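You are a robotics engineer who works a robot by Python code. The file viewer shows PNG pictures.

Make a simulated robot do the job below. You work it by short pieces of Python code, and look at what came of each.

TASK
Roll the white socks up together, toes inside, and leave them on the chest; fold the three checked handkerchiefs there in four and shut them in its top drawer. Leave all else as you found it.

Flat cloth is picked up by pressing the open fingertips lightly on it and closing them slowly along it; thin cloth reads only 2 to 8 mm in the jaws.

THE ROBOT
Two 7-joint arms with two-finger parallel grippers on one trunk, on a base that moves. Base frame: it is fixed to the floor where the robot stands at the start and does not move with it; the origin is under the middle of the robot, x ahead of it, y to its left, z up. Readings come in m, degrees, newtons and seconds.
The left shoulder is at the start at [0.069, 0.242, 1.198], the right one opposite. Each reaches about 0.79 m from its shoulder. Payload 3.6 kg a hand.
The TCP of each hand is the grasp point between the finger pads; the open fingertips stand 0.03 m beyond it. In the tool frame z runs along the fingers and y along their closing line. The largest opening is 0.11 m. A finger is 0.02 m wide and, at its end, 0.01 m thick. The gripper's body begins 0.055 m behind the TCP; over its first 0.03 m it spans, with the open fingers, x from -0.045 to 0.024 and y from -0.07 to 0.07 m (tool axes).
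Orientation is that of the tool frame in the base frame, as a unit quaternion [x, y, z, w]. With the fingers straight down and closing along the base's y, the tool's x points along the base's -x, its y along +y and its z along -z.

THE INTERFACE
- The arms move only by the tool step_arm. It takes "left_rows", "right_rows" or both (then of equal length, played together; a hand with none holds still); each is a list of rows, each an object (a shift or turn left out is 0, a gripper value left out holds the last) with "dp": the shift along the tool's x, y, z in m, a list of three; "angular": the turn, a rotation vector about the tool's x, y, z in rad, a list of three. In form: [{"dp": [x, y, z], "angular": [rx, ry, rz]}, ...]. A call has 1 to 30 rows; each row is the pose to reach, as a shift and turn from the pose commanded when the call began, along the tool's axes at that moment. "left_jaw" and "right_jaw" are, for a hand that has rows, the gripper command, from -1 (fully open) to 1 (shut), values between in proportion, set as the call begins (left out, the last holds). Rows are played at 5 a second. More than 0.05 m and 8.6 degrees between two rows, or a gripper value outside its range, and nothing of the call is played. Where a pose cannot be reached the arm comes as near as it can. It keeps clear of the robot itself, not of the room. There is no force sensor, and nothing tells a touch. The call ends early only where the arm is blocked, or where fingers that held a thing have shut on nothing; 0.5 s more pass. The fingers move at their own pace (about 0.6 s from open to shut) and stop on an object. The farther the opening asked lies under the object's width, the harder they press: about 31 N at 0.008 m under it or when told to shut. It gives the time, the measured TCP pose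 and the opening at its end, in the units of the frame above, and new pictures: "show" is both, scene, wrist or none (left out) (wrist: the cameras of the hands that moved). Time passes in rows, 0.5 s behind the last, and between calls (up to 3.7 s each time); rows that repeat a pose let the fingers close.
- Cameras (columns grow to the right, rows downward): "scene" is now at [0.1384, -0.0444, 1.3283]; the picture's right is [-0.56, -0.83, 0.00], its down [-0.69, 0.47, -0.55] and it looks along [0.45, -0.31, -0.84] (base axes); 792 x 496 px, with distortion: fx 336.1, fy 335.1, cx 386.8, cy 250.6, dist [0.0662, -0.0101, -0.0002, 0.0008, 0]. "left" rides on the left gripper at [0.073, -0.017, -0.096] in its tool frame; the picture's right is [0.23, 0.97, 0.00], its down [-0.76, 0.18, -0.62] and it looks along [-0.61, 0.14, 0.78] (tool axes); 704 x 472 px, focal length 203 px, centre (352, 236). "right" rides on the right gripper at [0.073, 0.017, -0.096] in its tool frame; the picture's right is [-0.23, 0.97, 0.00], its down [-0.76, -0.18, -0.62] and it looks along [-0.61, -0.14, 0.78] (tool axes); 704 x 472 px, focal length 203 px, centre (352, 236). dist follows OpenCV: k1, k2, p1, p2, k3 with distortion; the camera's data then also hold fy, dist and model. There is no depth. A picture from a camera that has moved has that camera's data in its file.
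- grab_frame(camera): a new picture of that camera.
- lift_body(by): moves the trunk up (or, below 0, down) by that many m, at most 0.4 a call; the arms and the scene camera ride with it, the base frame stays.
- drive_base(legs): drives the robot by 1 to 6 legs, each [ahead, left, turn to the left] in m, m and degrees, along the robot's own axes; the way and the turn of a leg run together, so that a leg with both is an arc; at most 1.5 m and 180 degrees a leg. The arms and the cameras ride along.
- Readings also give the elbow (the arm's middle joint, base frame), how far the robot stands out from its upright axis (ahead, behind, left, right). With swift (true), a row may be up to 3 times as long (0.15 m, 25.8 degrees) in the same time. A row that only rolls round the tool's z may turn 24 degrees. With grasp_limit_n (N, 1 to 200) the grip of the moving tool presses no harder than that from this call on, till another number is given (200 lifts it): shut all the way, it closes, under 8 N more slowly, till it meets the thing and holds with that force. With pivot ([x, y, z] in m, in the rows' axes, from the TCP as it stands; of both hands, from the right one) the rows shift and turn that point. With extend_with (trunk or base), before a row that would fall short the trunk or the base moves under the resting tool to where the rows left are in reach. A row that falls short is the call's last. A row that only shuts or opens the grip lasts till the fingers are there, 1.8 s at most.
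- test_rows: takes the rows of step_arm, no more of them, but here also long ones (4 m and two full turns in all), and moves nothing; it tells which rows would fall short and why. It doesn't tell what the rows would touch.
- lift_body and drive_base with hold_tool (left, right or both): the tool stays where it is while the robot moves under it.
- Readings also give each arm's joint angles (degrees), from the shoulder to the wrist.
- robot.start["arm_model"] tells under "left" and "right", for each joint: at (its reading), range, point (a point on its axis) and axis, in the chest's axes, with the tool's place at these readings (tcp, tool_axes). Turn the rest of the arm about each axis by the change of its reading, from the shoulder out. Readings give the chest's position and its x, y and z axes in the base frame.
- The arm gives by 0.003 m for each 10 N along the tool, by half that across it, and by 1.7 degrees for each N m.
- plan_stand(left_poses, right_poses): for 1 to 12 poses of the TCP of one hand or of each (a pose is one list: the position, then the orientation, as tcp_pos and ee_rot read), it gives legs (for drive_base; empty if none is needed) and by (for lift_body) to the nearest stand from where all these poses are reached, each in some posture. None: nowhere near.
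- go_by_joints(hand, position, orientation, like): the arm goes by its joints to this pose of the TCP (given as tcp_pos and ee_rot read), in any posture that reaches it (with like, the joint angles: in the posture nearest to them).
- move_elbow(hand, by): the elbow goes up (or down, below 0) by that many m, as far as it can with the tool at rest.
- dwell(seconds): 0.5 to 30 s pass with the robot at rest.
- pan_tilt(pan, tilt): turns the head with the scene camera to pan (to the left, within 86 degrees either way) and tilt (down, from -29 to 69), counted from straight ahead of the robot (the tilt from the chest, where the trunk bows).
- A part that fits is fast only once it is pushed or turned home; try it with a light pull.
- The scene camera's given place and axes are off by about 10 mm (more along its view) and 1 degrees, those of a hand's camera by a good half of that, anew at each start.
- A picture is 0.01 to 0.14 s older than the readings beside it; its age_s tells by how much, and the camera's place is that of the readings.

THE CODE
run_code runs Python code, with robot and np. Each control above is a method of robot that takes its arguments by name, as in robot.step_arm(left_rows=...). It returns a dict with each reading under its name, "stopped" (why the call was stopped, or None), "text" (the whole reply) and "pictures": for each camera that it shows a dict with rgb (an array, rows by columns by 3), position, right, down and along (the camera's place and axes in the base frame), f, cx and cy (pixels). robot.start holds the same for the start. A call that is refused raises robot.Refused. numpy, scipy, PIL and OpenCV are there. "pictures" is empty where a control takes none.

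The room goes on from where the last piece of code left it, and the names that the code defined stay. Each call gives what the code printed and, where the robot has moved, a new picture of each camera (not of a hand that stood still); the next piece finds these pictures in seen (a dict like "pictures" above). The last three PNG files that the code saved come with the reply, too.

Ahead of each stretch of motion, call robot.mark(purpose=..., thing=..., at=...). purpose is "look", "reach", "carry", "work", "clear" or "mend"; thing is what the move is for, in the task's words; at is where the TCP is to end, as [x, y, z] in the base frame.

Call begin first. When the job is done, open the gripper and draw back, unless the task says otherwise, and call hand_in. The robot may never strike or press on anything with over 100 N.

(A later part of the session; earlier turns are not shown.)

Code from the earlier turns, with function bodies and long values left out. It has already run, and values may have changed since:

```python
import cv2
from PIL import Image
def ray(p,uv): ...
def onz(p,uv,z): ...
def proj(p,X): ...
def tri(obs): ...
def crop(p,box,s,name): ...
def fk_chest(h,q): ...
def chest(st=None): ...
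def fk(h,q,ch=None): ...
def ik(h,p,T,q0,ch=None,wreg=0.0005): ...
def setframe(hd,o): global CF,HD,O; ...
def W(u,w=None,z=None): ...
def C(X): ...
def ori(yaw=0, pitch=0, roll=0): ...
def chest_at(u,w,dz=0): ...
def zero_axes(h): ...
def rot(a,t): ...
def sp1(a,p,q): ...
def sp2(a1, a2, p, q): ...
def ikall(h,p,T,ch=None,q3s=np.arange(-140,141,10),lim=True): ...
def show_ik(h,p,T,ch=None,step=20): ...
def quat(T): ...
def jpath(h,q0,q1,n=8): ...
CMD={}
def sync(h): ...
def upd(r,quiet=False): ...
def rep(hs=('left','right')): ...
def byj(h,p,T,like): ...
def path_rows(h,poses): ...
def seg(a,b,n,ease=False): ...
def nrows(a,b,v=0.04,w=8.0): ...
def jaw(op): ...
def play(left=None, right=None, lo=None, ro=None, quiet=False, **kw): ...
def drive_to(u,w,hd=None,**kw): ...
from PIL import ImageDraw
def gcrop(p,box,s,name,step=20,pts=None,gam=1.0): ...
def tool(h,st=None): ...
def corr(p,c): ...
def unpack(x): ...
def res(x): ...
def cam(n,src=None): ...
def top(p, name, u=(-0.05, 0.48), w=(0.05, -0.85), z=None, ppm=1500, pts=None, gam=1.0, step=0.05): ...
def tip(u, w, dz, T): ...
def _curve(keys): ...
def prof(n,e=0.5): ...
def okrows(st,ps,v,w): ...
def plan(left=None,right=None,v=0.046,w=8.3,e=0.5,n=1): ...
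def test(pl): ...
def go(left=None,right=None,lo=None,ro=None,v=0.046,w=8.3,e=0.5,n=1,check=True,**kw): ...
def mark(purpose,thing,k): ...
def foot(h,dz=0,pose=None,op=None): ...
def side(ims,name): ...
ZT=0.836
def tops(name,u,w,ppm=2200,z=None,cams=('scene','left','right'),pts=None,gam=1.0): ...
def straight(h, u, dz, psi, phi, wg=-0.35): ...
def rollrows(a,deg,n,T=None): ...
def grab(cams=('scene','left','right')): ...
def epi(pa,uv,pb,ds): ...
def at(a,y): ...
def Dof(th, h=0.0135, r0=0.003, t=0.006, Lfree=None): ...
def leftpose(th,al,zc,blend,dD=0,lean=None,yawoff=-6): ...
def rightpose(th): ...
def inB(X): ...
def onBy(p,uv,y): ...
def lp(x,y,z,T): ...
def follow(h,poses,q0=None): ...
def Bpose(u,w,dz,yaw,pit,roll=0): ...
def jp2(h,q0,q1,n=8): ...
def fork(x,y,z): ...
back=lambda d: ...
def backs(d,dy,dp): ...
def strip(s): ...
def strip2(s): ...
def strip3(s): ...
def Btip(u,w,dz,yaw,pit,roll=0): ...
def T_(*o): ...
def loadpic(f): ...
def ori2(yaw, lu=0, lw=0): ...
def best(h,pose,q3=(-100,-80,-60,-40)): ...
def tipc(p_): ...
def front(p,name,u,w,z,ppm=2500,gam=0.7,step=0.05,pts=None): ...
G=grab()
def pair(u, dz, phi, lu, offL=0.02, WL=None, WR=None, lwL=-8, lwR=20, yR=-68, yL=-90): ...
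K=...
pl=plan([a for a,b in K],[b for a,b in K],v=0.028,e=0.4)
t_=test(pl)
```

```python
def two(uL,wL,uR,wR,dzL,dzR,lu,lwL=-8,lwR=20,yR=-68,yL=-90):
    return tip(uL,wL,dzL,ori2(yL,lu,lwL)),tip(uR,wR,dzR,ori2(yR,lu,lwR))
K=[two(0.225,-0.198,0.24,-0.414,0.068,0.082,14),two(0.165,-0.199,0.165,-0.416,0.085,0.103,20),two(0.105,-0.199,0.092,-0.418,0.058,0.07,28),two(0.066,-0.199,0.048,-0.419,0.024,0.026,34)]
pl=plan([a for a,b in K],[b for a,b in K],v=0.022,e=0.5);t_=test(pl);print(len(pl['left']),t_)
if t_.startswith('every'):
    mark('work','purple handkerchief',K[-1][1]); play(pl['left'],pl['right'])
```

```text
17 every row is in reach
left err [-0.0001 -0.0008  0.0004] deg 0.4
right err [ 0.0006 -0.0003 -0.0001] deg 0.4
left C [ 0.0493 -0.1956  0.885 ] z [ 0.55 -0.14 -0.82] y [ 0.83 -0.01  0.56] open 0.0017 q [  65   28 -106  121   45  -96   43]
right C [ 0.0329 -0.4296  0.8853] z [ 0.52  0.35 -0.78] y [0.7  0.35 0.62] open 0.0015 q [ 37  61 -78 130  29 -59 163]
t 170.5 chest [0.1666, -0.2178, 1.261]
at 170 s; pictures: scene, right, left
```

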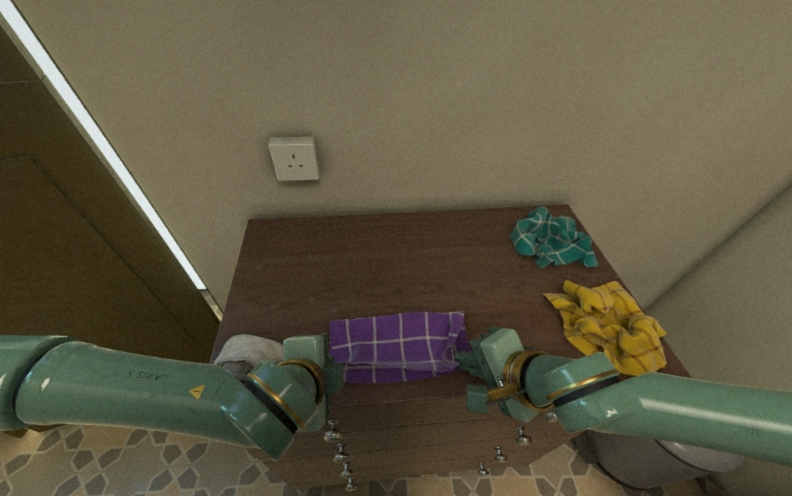

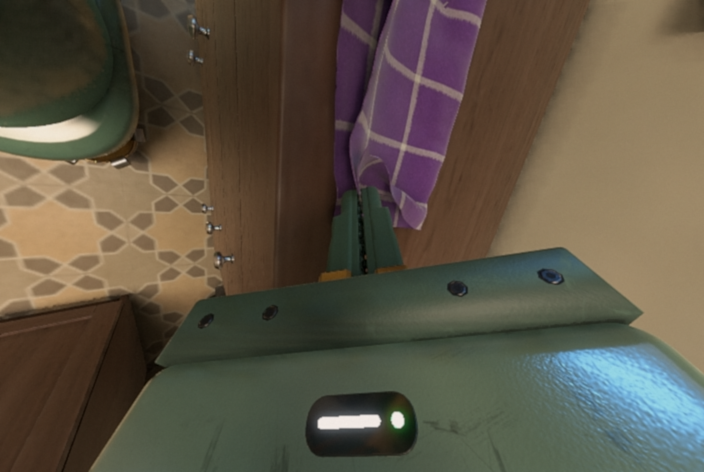

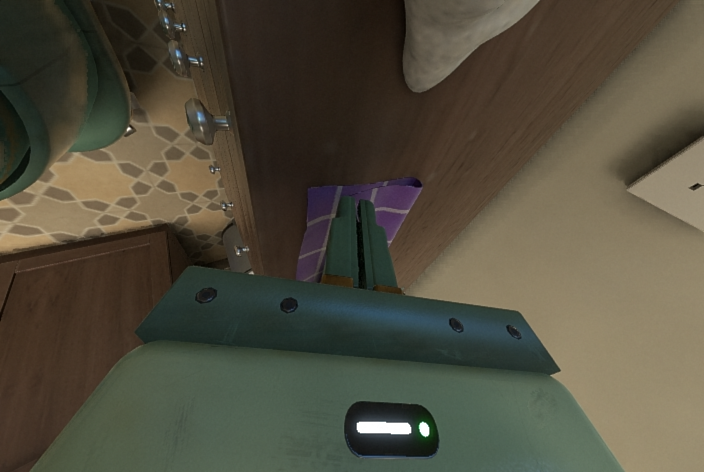

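```python
a,b=CMD['left'],CMD['right']
kl=[(a[0]-0.035*a[1][:,2],a[1]),tip(0.07,-0.17,0.14,ori2(-50,10,-10))]
kr=[(b[0]-0.035*b[1][:,2],b[1]),tip(0.08,-0.49,0.14,ori2(-25,10,10))]
pl=plan(kl,kr,v=0.035);t_=test(pl);print(len(pl['left']),t_)
mark('clear','purple handkerchief',kr[-1])
play([a]+pl['left'],[b]+pl['right'],lo=0.022,ro=0.022,grasp_limit_n=200)
```

```text
9 every row is in reach
left err [-0.0005 -0.0005  0.0013] deg 0.2
right err [ 0.0013 -0.0012 -0.0002] deg 0.6
left C [ 0.0644 -0.1653  1.0064] z [ 0.17 -0.17 -0.97] y [0.77 0.63 0.02] open 0.0217 q [  76   36  -83  124   97 -101   66]
right C [ 0.0762 -0.4964  1.0049] z [ 0.16  0.18 -0.97] y [0.38 0.89 0.23] open 0.0216 q [ 67  64 -72 126 101 -92 111]
t 173.2 chest [0.1665, -0.2177, 1.261]
at 173 s; pictures: scene, right, left
```

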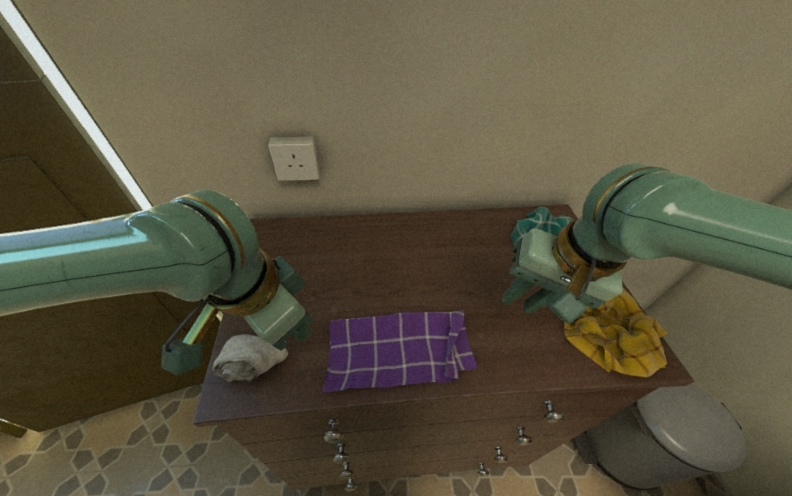

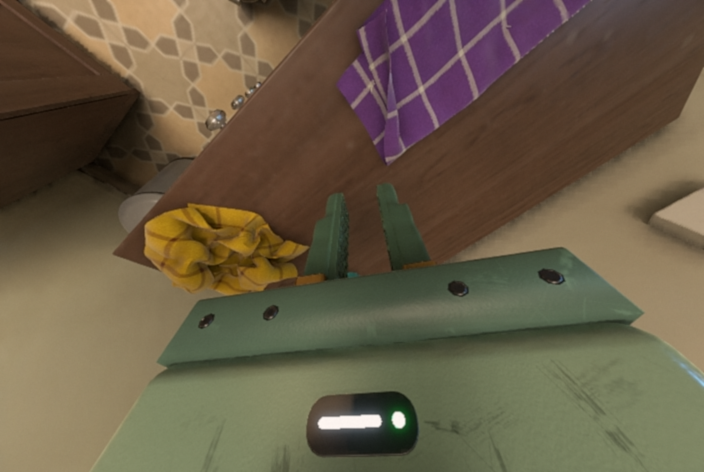

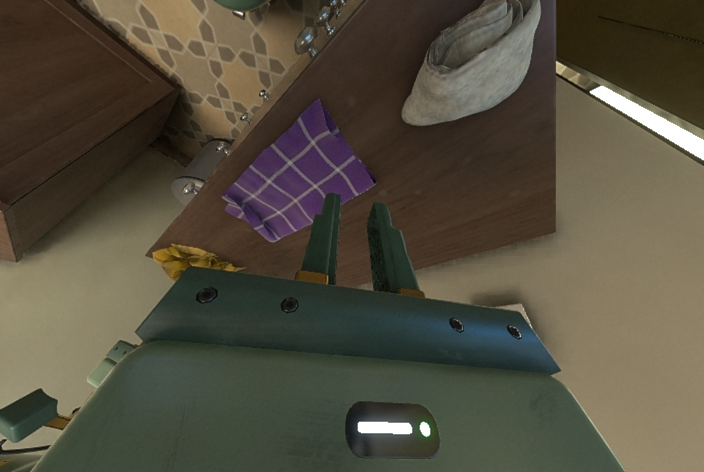

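```python
top(cam('scene'),'a.png',(-0.02,0.22),(-0.15,-0.5),z=0.840,ppm=3200,gam=0.7)
top(cam('right'),'b.png',(-0.02,0.22),(-0.3,-0.5),z=0.840,ppm=4000,gam=0.7,step=0.02)
gcrop(seen['left'],(210,90,390,250),6,'c.png',gam=0.7)
```

```text
at 173 s; pictures: a.png, b.png, c.png
```

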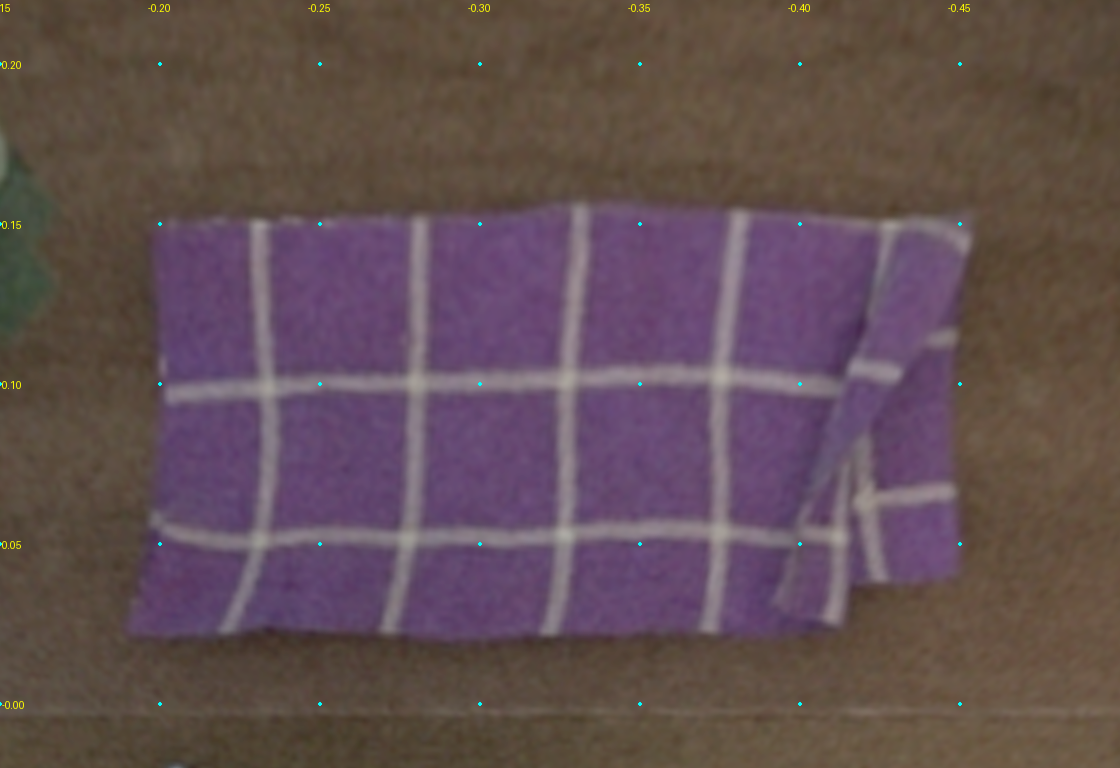

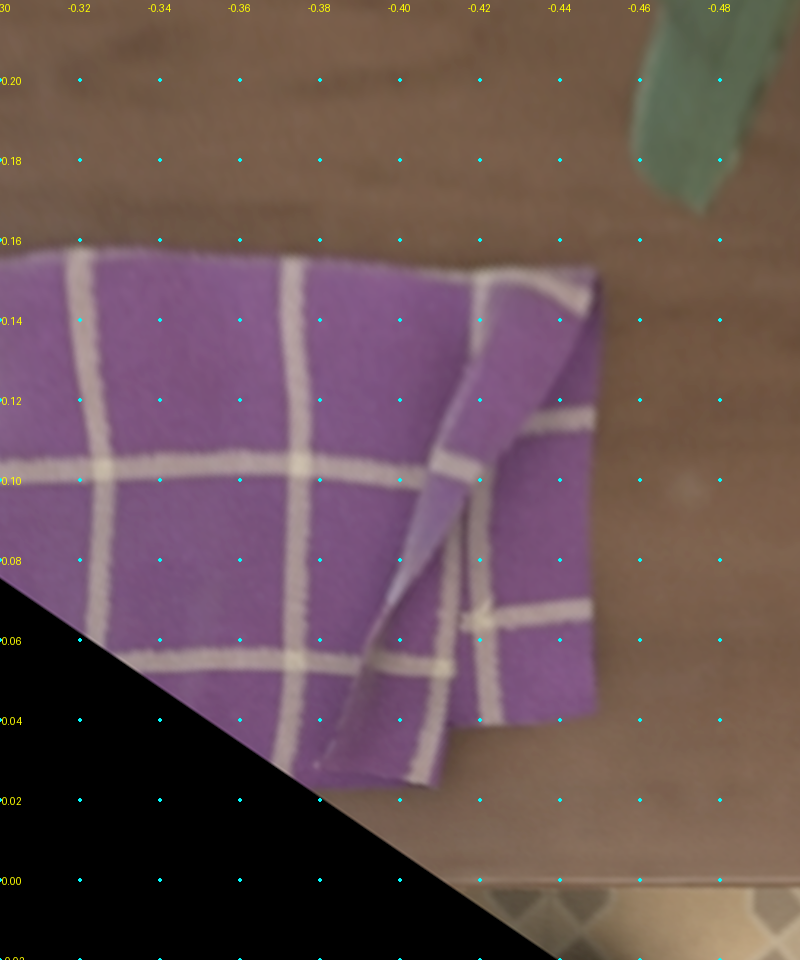

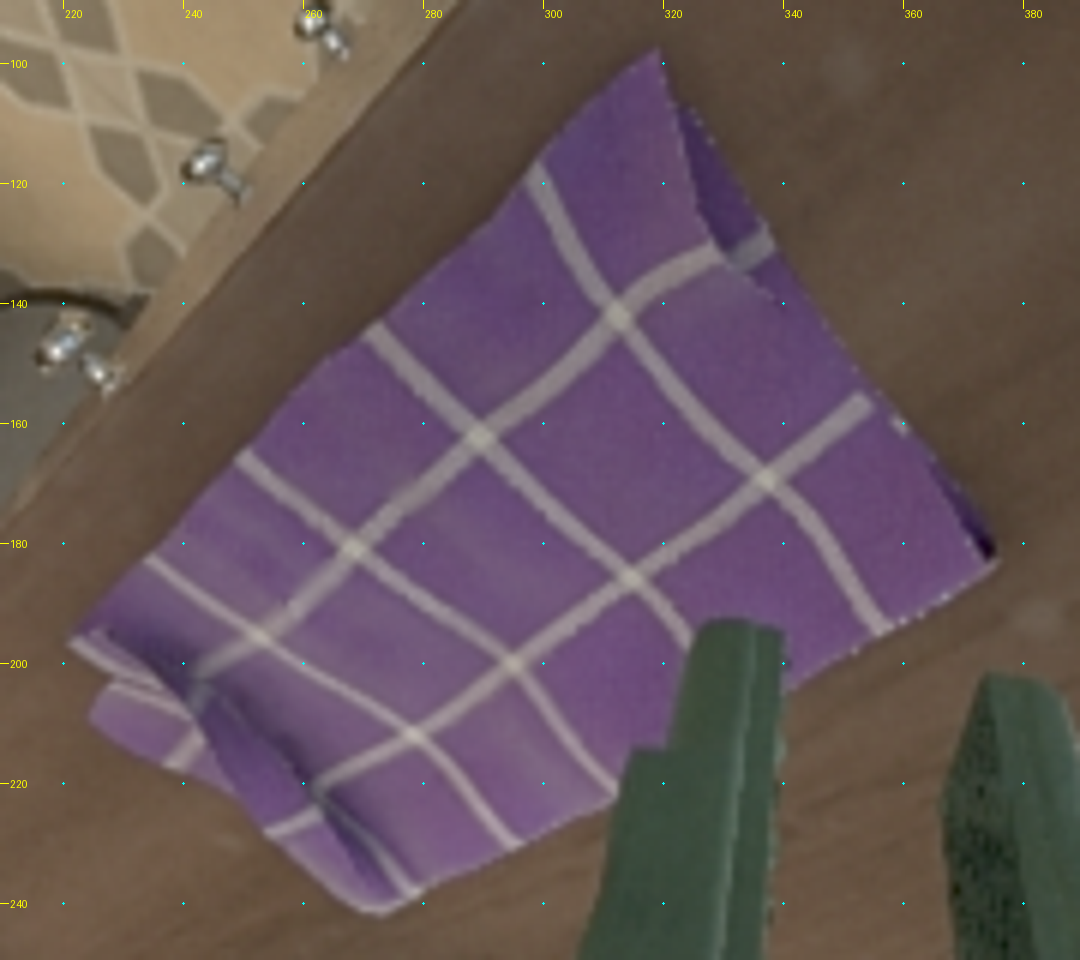

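```python
T0=ori2(0,0,0)
endp=tip(0.088,-0.222,0.022,ori2(0,12,-30))
print(best('right',endp),best('right',tip(0.088,-0.19,0.022,ori2(0,12,-30))))
k=[tip(0.066,-0.375,0.06,ori2(-8,3,3)),tip(0.062,-0.358,0.0135,T0),tip(0.066,-0.40,0.0125,T0),tip(0.078,-0.430,0.0125,T0)]
pl=plan(None,k,v=0.022,e=0.4);print(test(plan(None,k+[tip(0.088,-0.33,0.1,ori2(0,6,-12)),endp])))
mark('reach','purple handkerchief',tip(0.085,-0.427,0.006,T0))
play(None,pl['right'],ro=0.024)
```

```text
[[68, -15, -100, 63, 102, -133, 135], [54, -15, -80, 63, 90, -153, 138], [41, -20, -60, 63, 67, -161, 130]] [[67, -23, -100, 51, 100, -130, 130], [55, -23, -80, 51, 83, -144, 130]]
right hand would fall short: row 16, 17, 18, 19, 20 (row 16: the arm would meet the other arm; short by 0.019 m and 3.0 degrees; the last pose is in reach with the trunk moved by -0.3 m; with extend_with the robot looks for a place from which the rows are in reach)
right err [-0.0002 -0.0001 -0.0003] deg 0.4
right C [ 0.0778 -0.4301  0.8782] z [-0.  0. -1.] y [0. 1. 0.] open 0.0245 q [ 62  42 -84 107  92 -98  96]
t 177.4 chest [0.1665, -0.2176, 1.261]
at 177 s; pictures: scene, right
```

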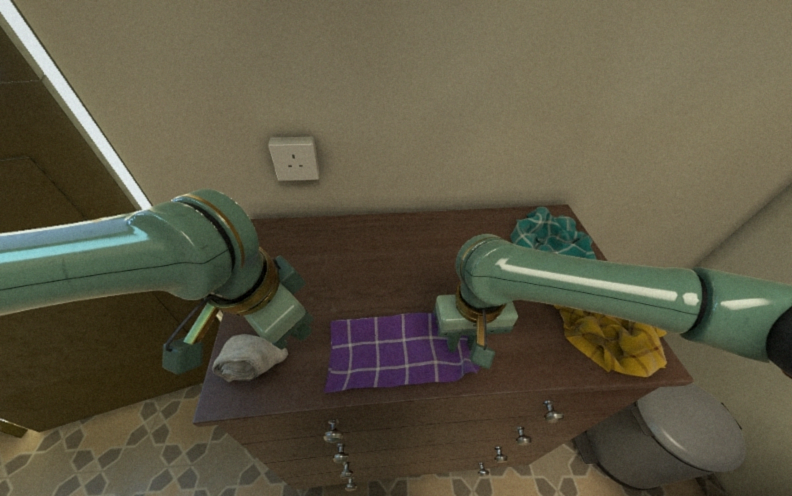

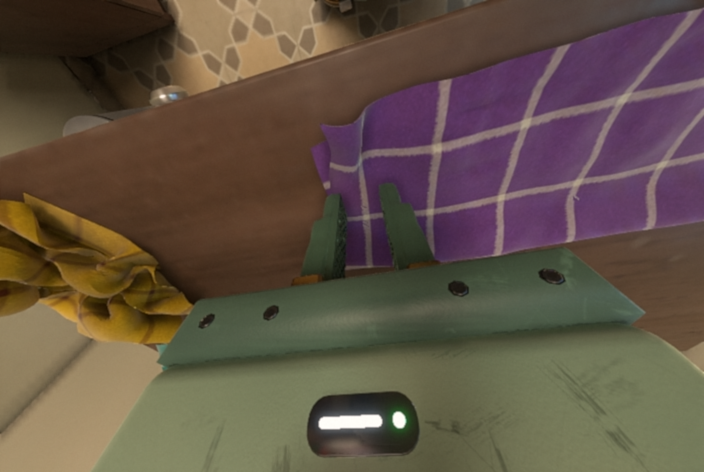

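```python
top(cam('scene'),'a.png',(-0.02,0.22),(-0.15,-0.5),z=0.840,ppm=3200,gam=0.7)
top(cam('right'),'b.png',(-0.02,0.18),(-0.3,-0.5),z=0.841,ppm=4500,gam=0.7,step=0.02,pts=foot('right'))
```

```text
at 177 s; pictures: a.png, b.png
```

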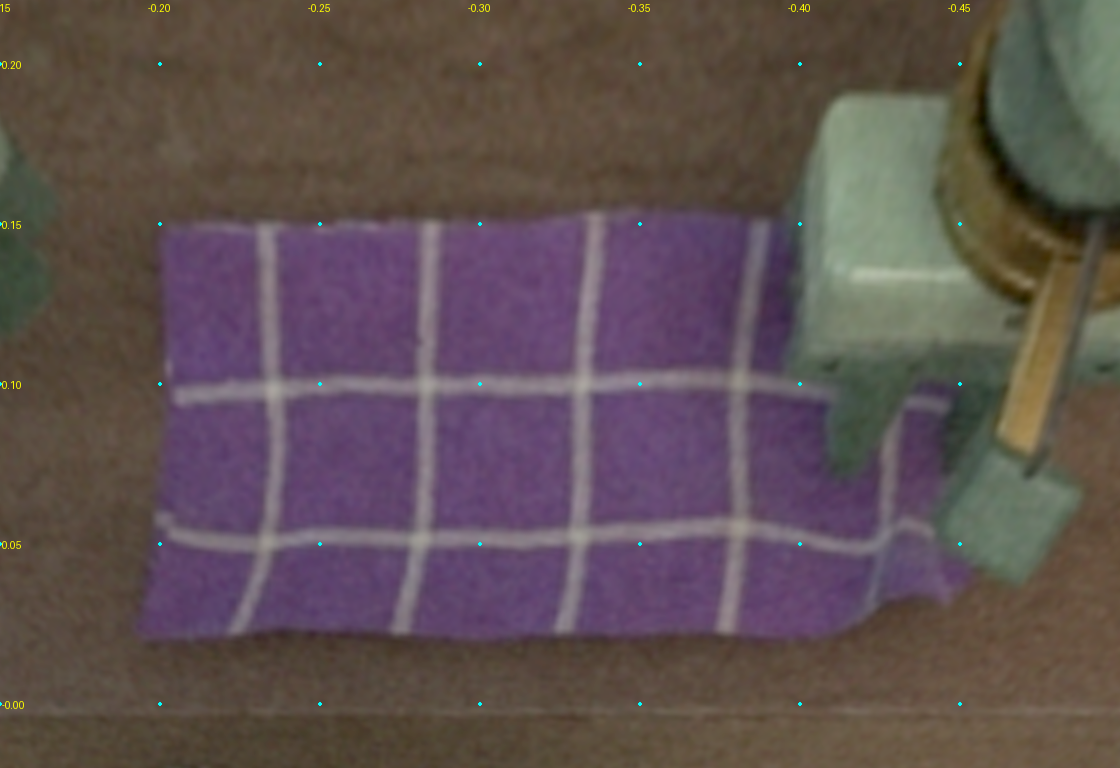

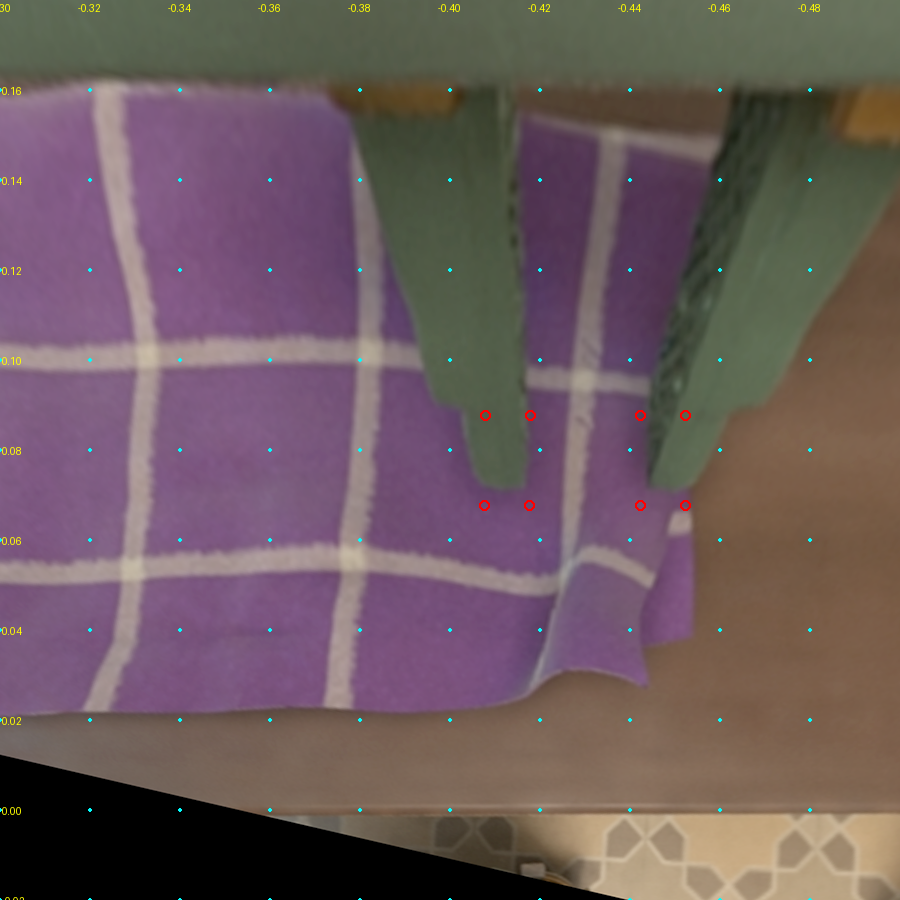

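```python
g=tip(0.088,-0.436,0.0048,T0)
kl=[tip(0.04,0.06,0.21,ori2(-40,10,-10))]
pl=plan(kl,[tip(0.087,-0.4355,0.012,T0),g],v=0.045,e=0.7);print(test(pl))
play(pl['left'],pl['right'])
play(None,[g]*4,ro=0,grasp_limit_n=12)
```

```text
every row is in reach
left err [-0.001  -0.0002  0.0009] deg 0.1
right err [0.0004 0.0003 0.0011] deg 0.4
left C [0.0339 0.065  1.076 ] z [ 0.17 -0.18 -0.97] y [ 0.66  0.75 -0.02] open 0.0217 q [ 77  83 -71 133 116 -94  36]
right C [ 0.0884 -0.4357  0.8719] z [-0.01  0.   -1.  ] y [-0.  1.  0.] open 0.0237 q [ 61  41 -83 104  91 -97  93]
t 179.6 chest [0.1663, -0.2173, 1.261]
right err [0.0005 0.0002 0.0012] deg 0.4
right C [ 0.0885 -0.4358  0.872 ] z [-0.    0.01 -1.  ] y [-0.    1.    0.01] open 0.0 q [ 61  41 -83 104  91 -97  93]
t 181.8 chest [0.1662, -0.2173, 1.261]
at 182 s; pictures: scene, right, left
```

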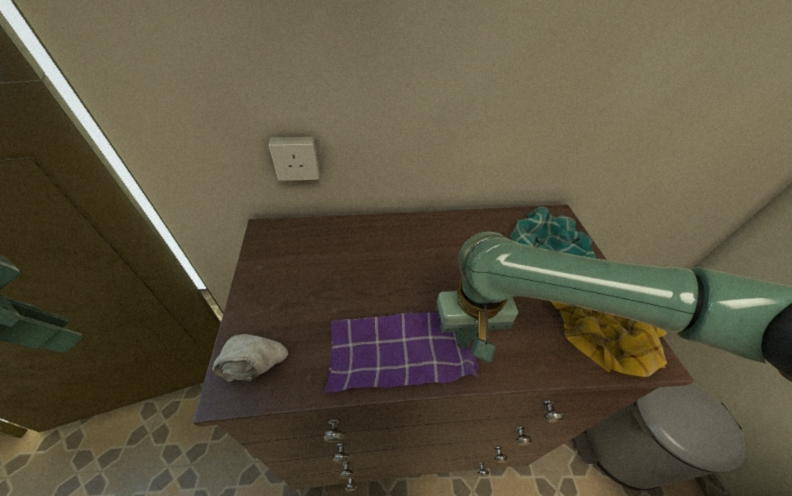

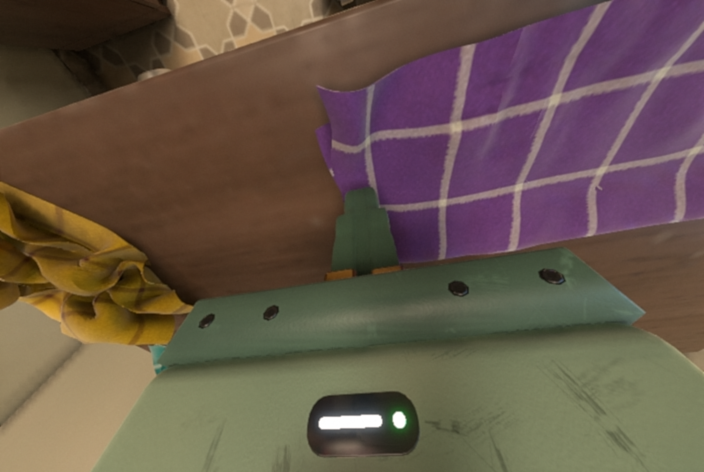

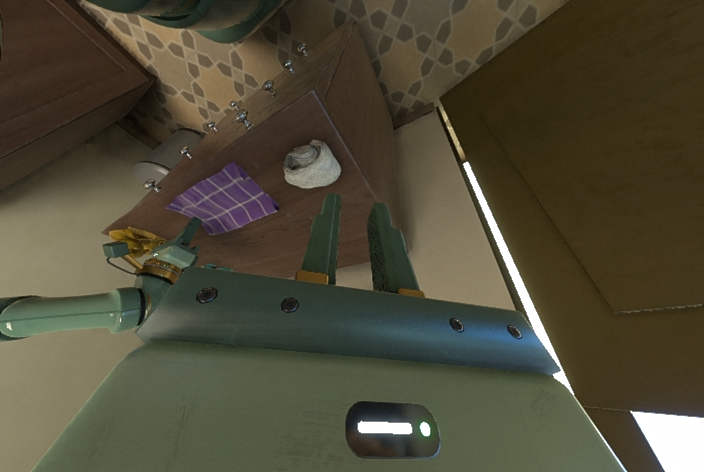

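```python
g=grab(['scene','right','left'])
print(rep())
ps=cam('scene',g); pr=cam('right',g)
top(ps,'t1.png',(-0.05,0.46),(-0.82,0.02),ZT,1300)
from PIL import Image
Image.fromarray(g['right']['rgb']).resize((1408,944)).save('r.png')
Image.fromarray(g['scene']['rgb']).resize((1584,992)).save('s.png')
import inspect
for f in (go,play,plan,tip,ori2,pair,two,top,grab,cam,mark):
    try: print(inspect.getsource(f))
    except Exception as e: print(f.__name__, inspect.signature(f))
```

```text
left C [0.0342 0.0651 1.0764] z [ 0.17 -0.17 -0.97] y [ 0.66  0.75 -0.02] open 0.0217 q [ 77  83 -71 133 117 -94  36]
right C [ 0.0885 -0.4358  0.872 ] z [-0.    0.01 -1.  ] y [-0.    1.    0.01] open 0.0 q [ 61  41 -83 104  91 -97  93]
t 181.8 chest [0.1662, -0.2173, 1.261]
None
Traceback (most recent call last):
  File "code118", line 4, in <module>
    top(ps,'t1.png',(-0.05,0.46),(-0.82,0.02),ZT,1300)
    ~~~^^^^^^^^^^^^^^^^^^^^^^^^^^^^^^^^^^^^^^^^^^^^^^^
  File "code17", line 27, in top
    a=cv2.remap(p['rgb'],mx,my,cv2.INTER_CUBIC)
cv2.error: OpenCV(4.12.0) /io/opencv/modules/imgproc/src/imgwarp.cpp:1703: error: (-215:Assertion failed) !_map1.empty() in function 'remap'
at 182 s; pictures: none, as the robot has not moved
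```

```python
import inspect
from PIL import Image
top(ps,'t1.png',(-0.05,0.46),(0.02,-0.82),ZT,1300)
Image.fromarray(g['right']['rgb']).resize((1408,944)).save('r.png')
Image.fromarray(g['scene']['rgb']).resize((1584,992)).save('s.png')
```

```text
at 182 s; pictures: t1.png, r.png, s.png
```

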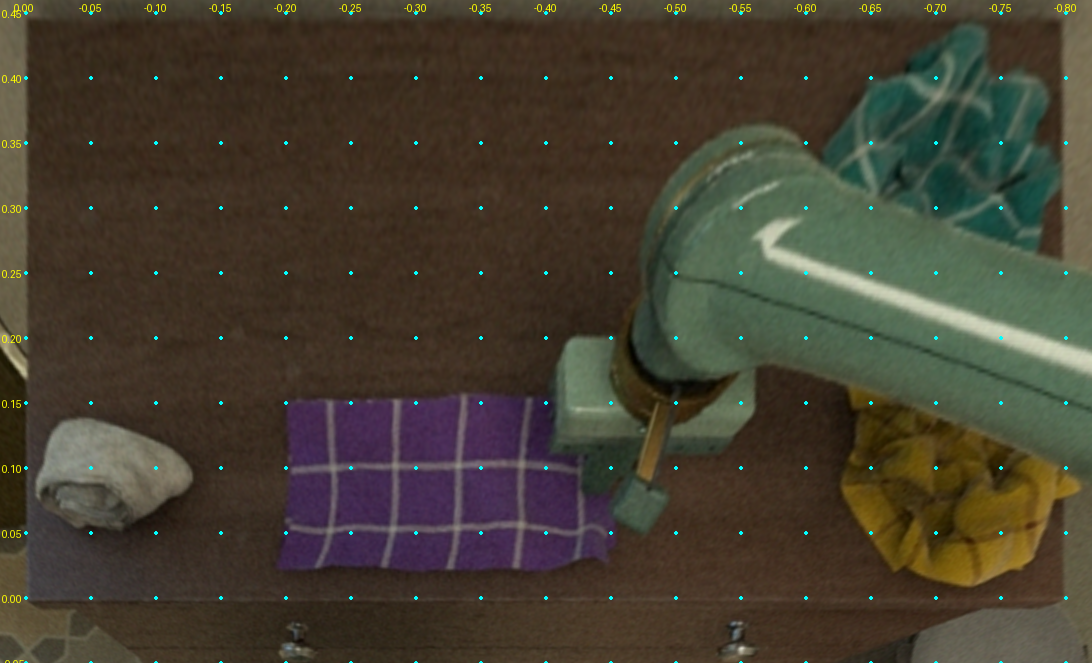

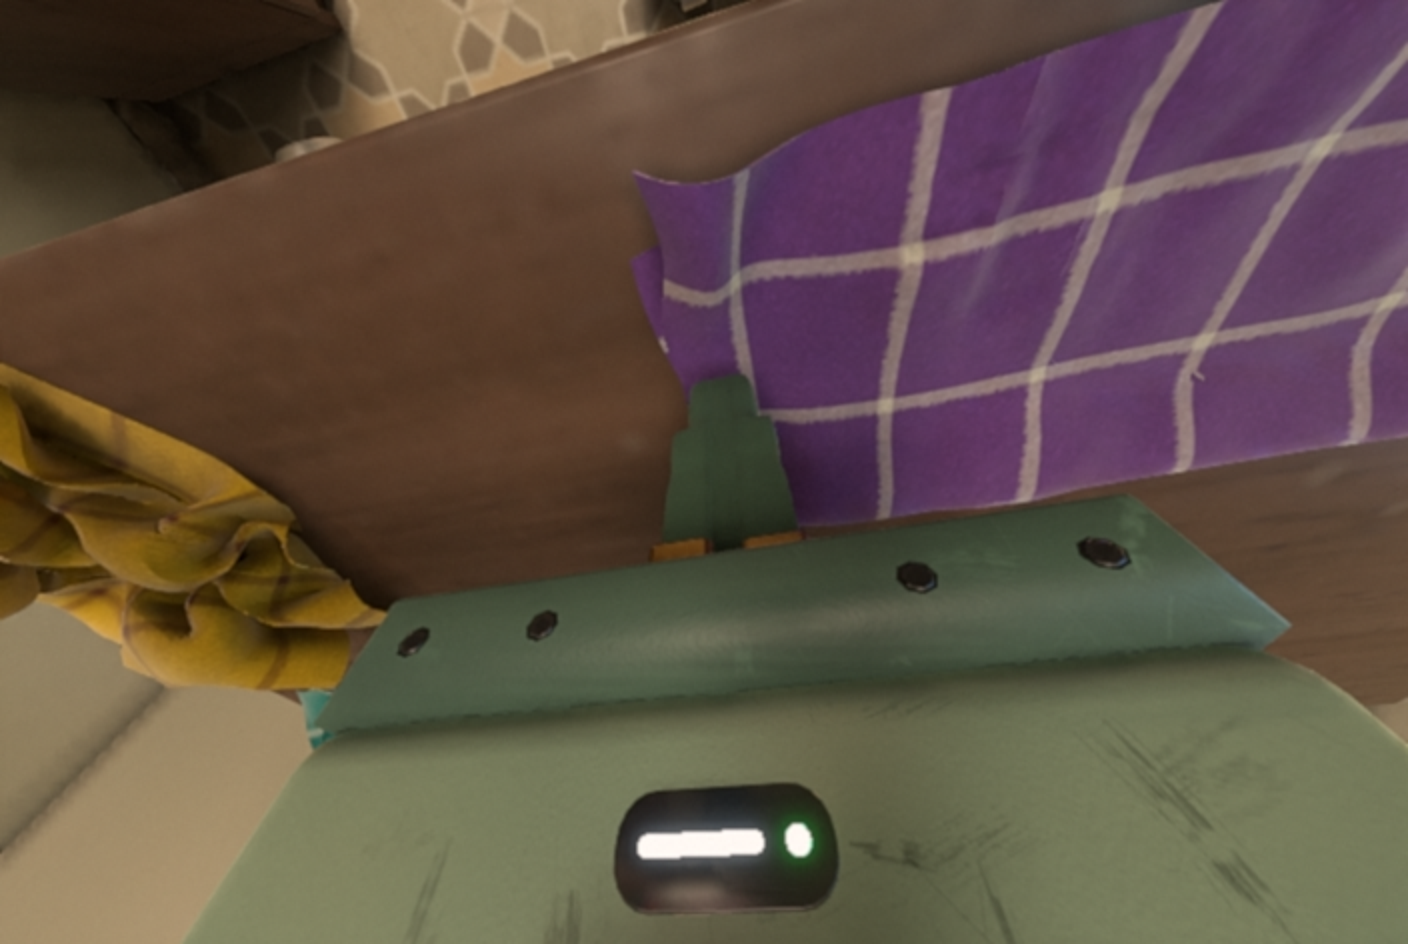

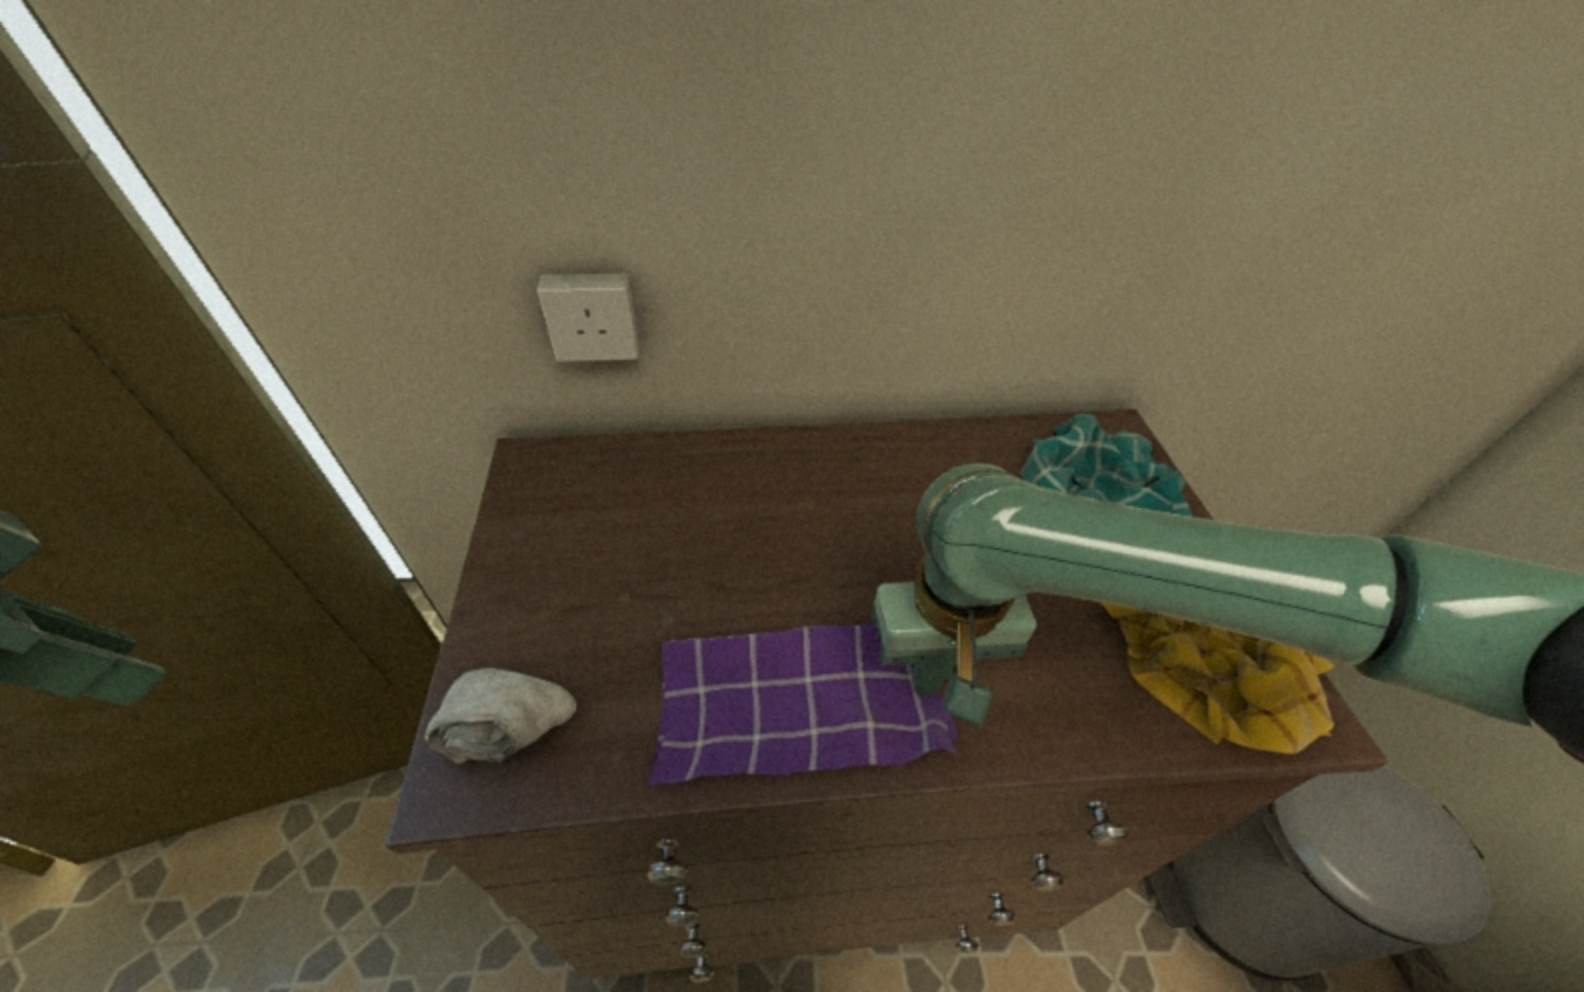

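```python
T0=ori2(0,0,0)
k1=tip(0.088,-0.431,0.016,T0); k2=tip(0.088,-0.428,0.0028,T0)
robot.mark(purpose='mend',thing='purple handkerchief',at=[float(x) for x in k2[0]])
go(right=[k1],ro=0.030,v=0.01,grasp_limit_n=25)
print(rep())
go(right=[k2],v=0.007)
print(rep())
g=grab(['right','scene'])
Image.fromarray(g['right']['rgb']).resize((1408,944)).save('r.png')
```

```text
right err [ 0.0004 -0.     -0.0003] deg 0.4
right C [ 0.0884 -0.431   0.8817] z [-0.    0.01 -1.  ] y [-0.    1.    0.01] open 0.03 q [ 62  41 -83 105  93 -98  94]
t 182.6 chest [0.1665, -0.2174, 1.261]
left C [0.0344 0.065  1.0764] z [ 0.17 -0.17 -0.97] y [ 0.66  0.75 -0.02] open 0.0217 q [ 77  83 -70 133 117 -94  36]
right C [ 0.0884 -0.431   0.8817] z [-0.    0.01 -1.  ] y [-0.    1.    0.01] open 0.03 q [ 62  41 -83 105  93 -98  94]
t 182.6 chest [0.1665, -0.2174, 1.261]
None
right err [ 0.0005 -0.0004  0.0033] deg 0.2
right C [ 0.0885 -0.4284  0.8721] z [-0.  0. -1.] y [-0.  1.  0.] open 0.0302 q [ 61  40 -83 104  91 -98  94]
t 183.6 chest [0.1658, -0.2173, 1.2611]
left C [0.0338 0.065  1.0764] z [ 0.17 -0.17 -0.97] y [ 0.66  0.75 -0.02] open 0.0217 q [ 77  83 -71 133 117 -94  36]
right C [ 0.0885 -0.4284  0.8721] z [-0.  0. -1.] y [-0.  1.  0.] open 0.0302 q [ 61  40 -83 104  91 -98  94]
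t 183.6 chest [0.1658, -0.2173, 1.2611]
None
at 184 s; pictures: scene, right, r.png
```

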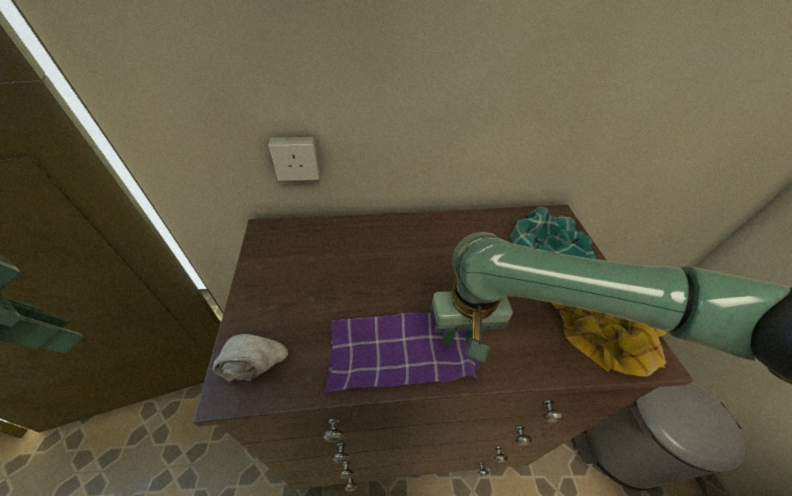

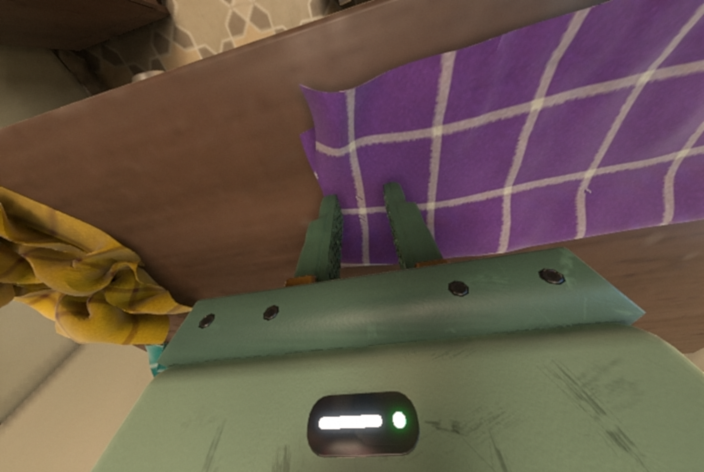

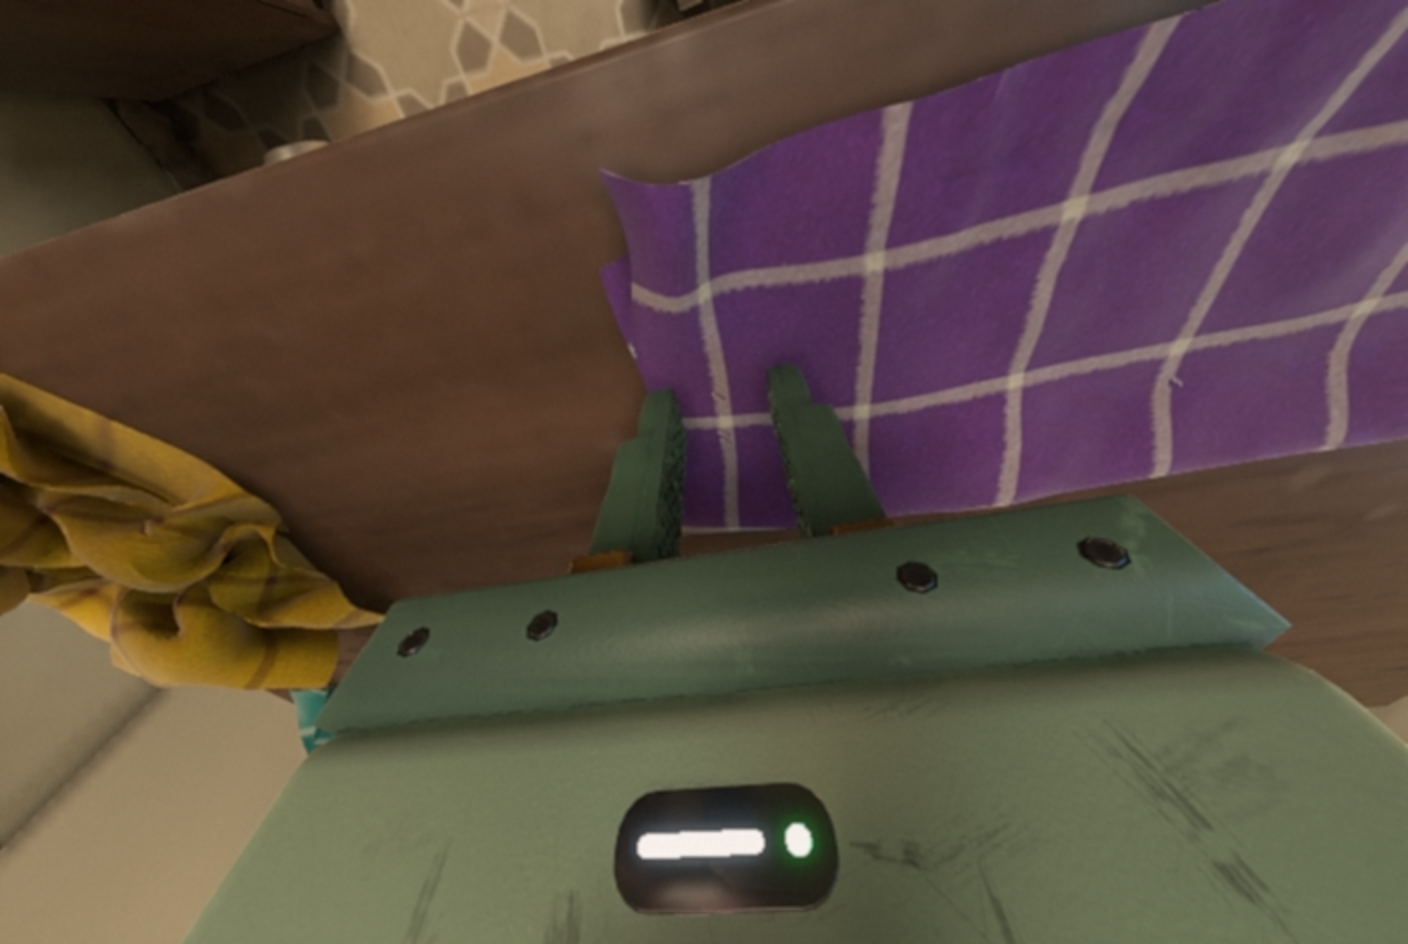

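```python
robot.mark(purpose='reach',thing='purple handkerchief',at=[float(x) for x in k2[0]])
play(None,[CMD['right']]*8,ro=0.0,grasp_limit_n=7.5)
g=grab(['right','scene'])
Image.fromarray(g['right']['rgb']).resize((1408,944)).save('r.png')
```

```text
right err [0.0001 0.0003 0.0031] deg 0.2
right C [ 0.0881 -0.4277  0.8719] z [ 0.  0. -1.] y [-0.  1.  0.] open 0.013 q [ 61  40 -84 104  91 -98  94]
t 186.9 chest [0.1661, -0.2174, 1.261]
at 187 s; pictures: scene, right, r.png
```

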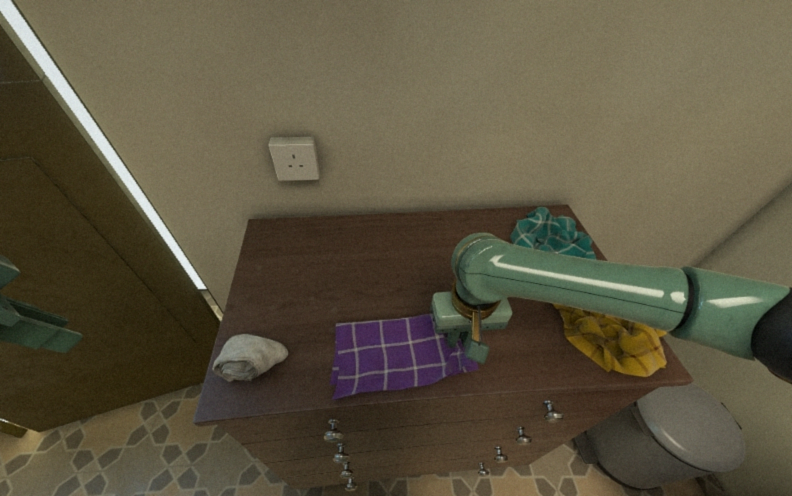

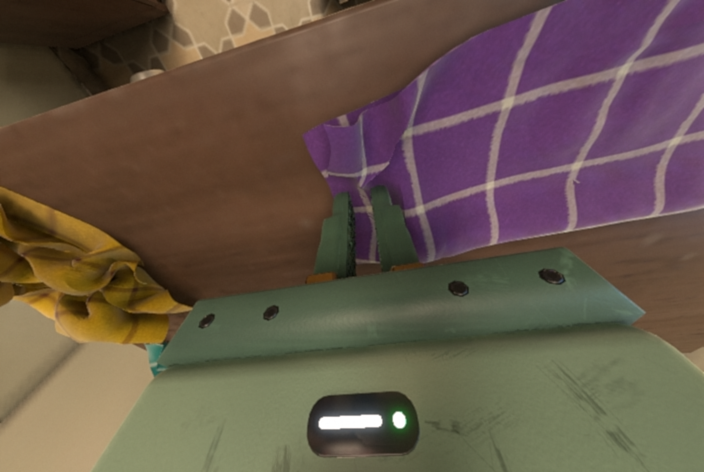

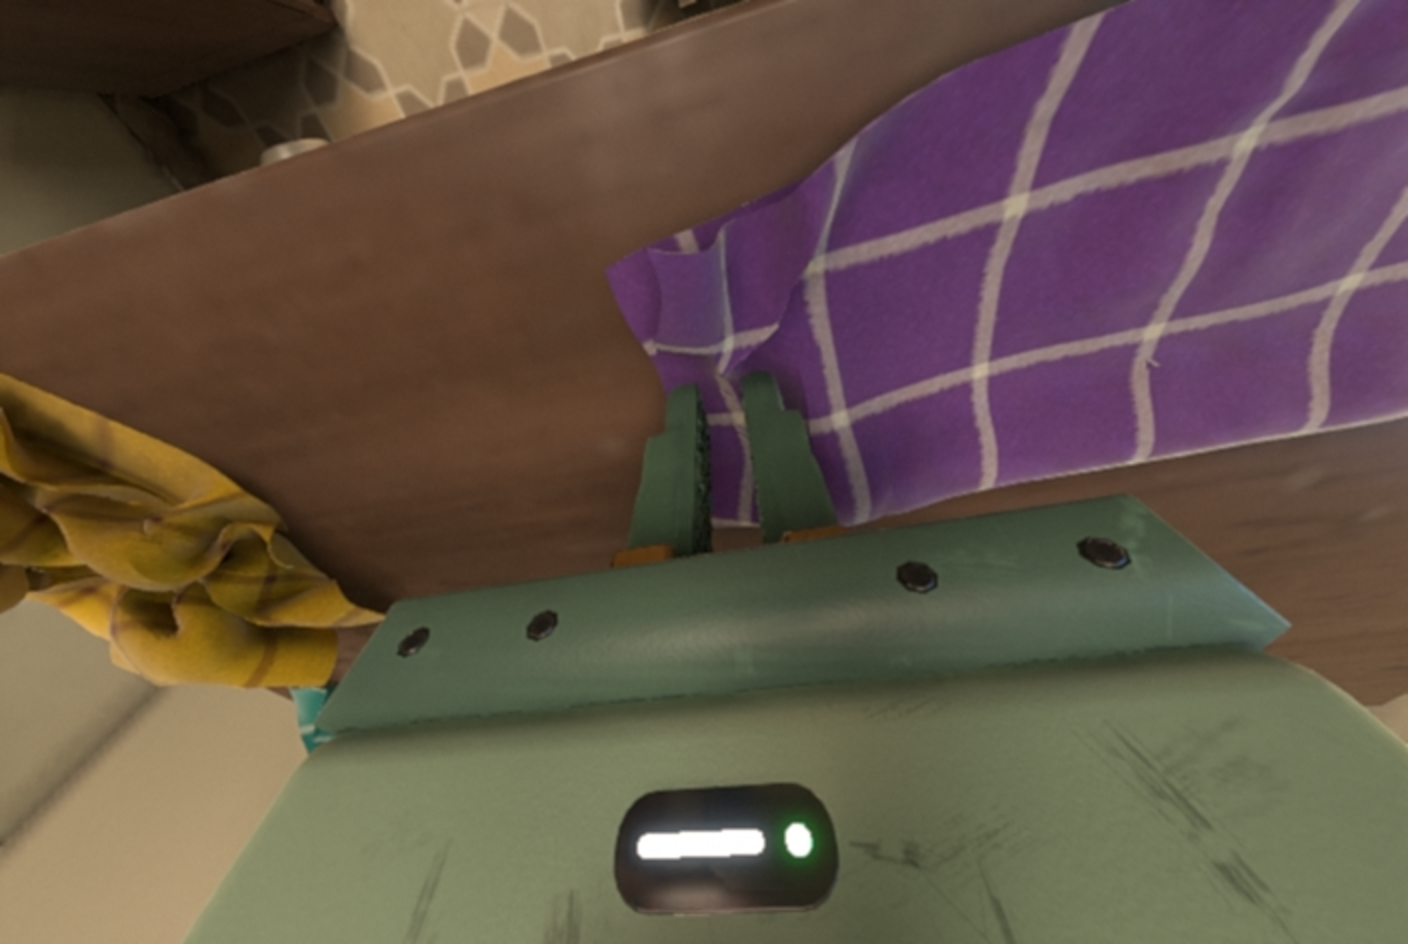

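```python
g=grab(['right','scene'])
ps=cam('scene',g); pr=cam('right',g)
top(ps,'t1.png',(-0.03,0.22),(-0.15,-0.52),ZT,3000,gam=0.8)
top(pr,'t2.png',(-0.03,0.22),(-0.15,-0.52),ZT,3000,gam=0.8)
gcrop(pr,(280,80,460,280),6,'r.png')
```

```text
at 187 s; pictures: t1.png, t2.png, r.png
```

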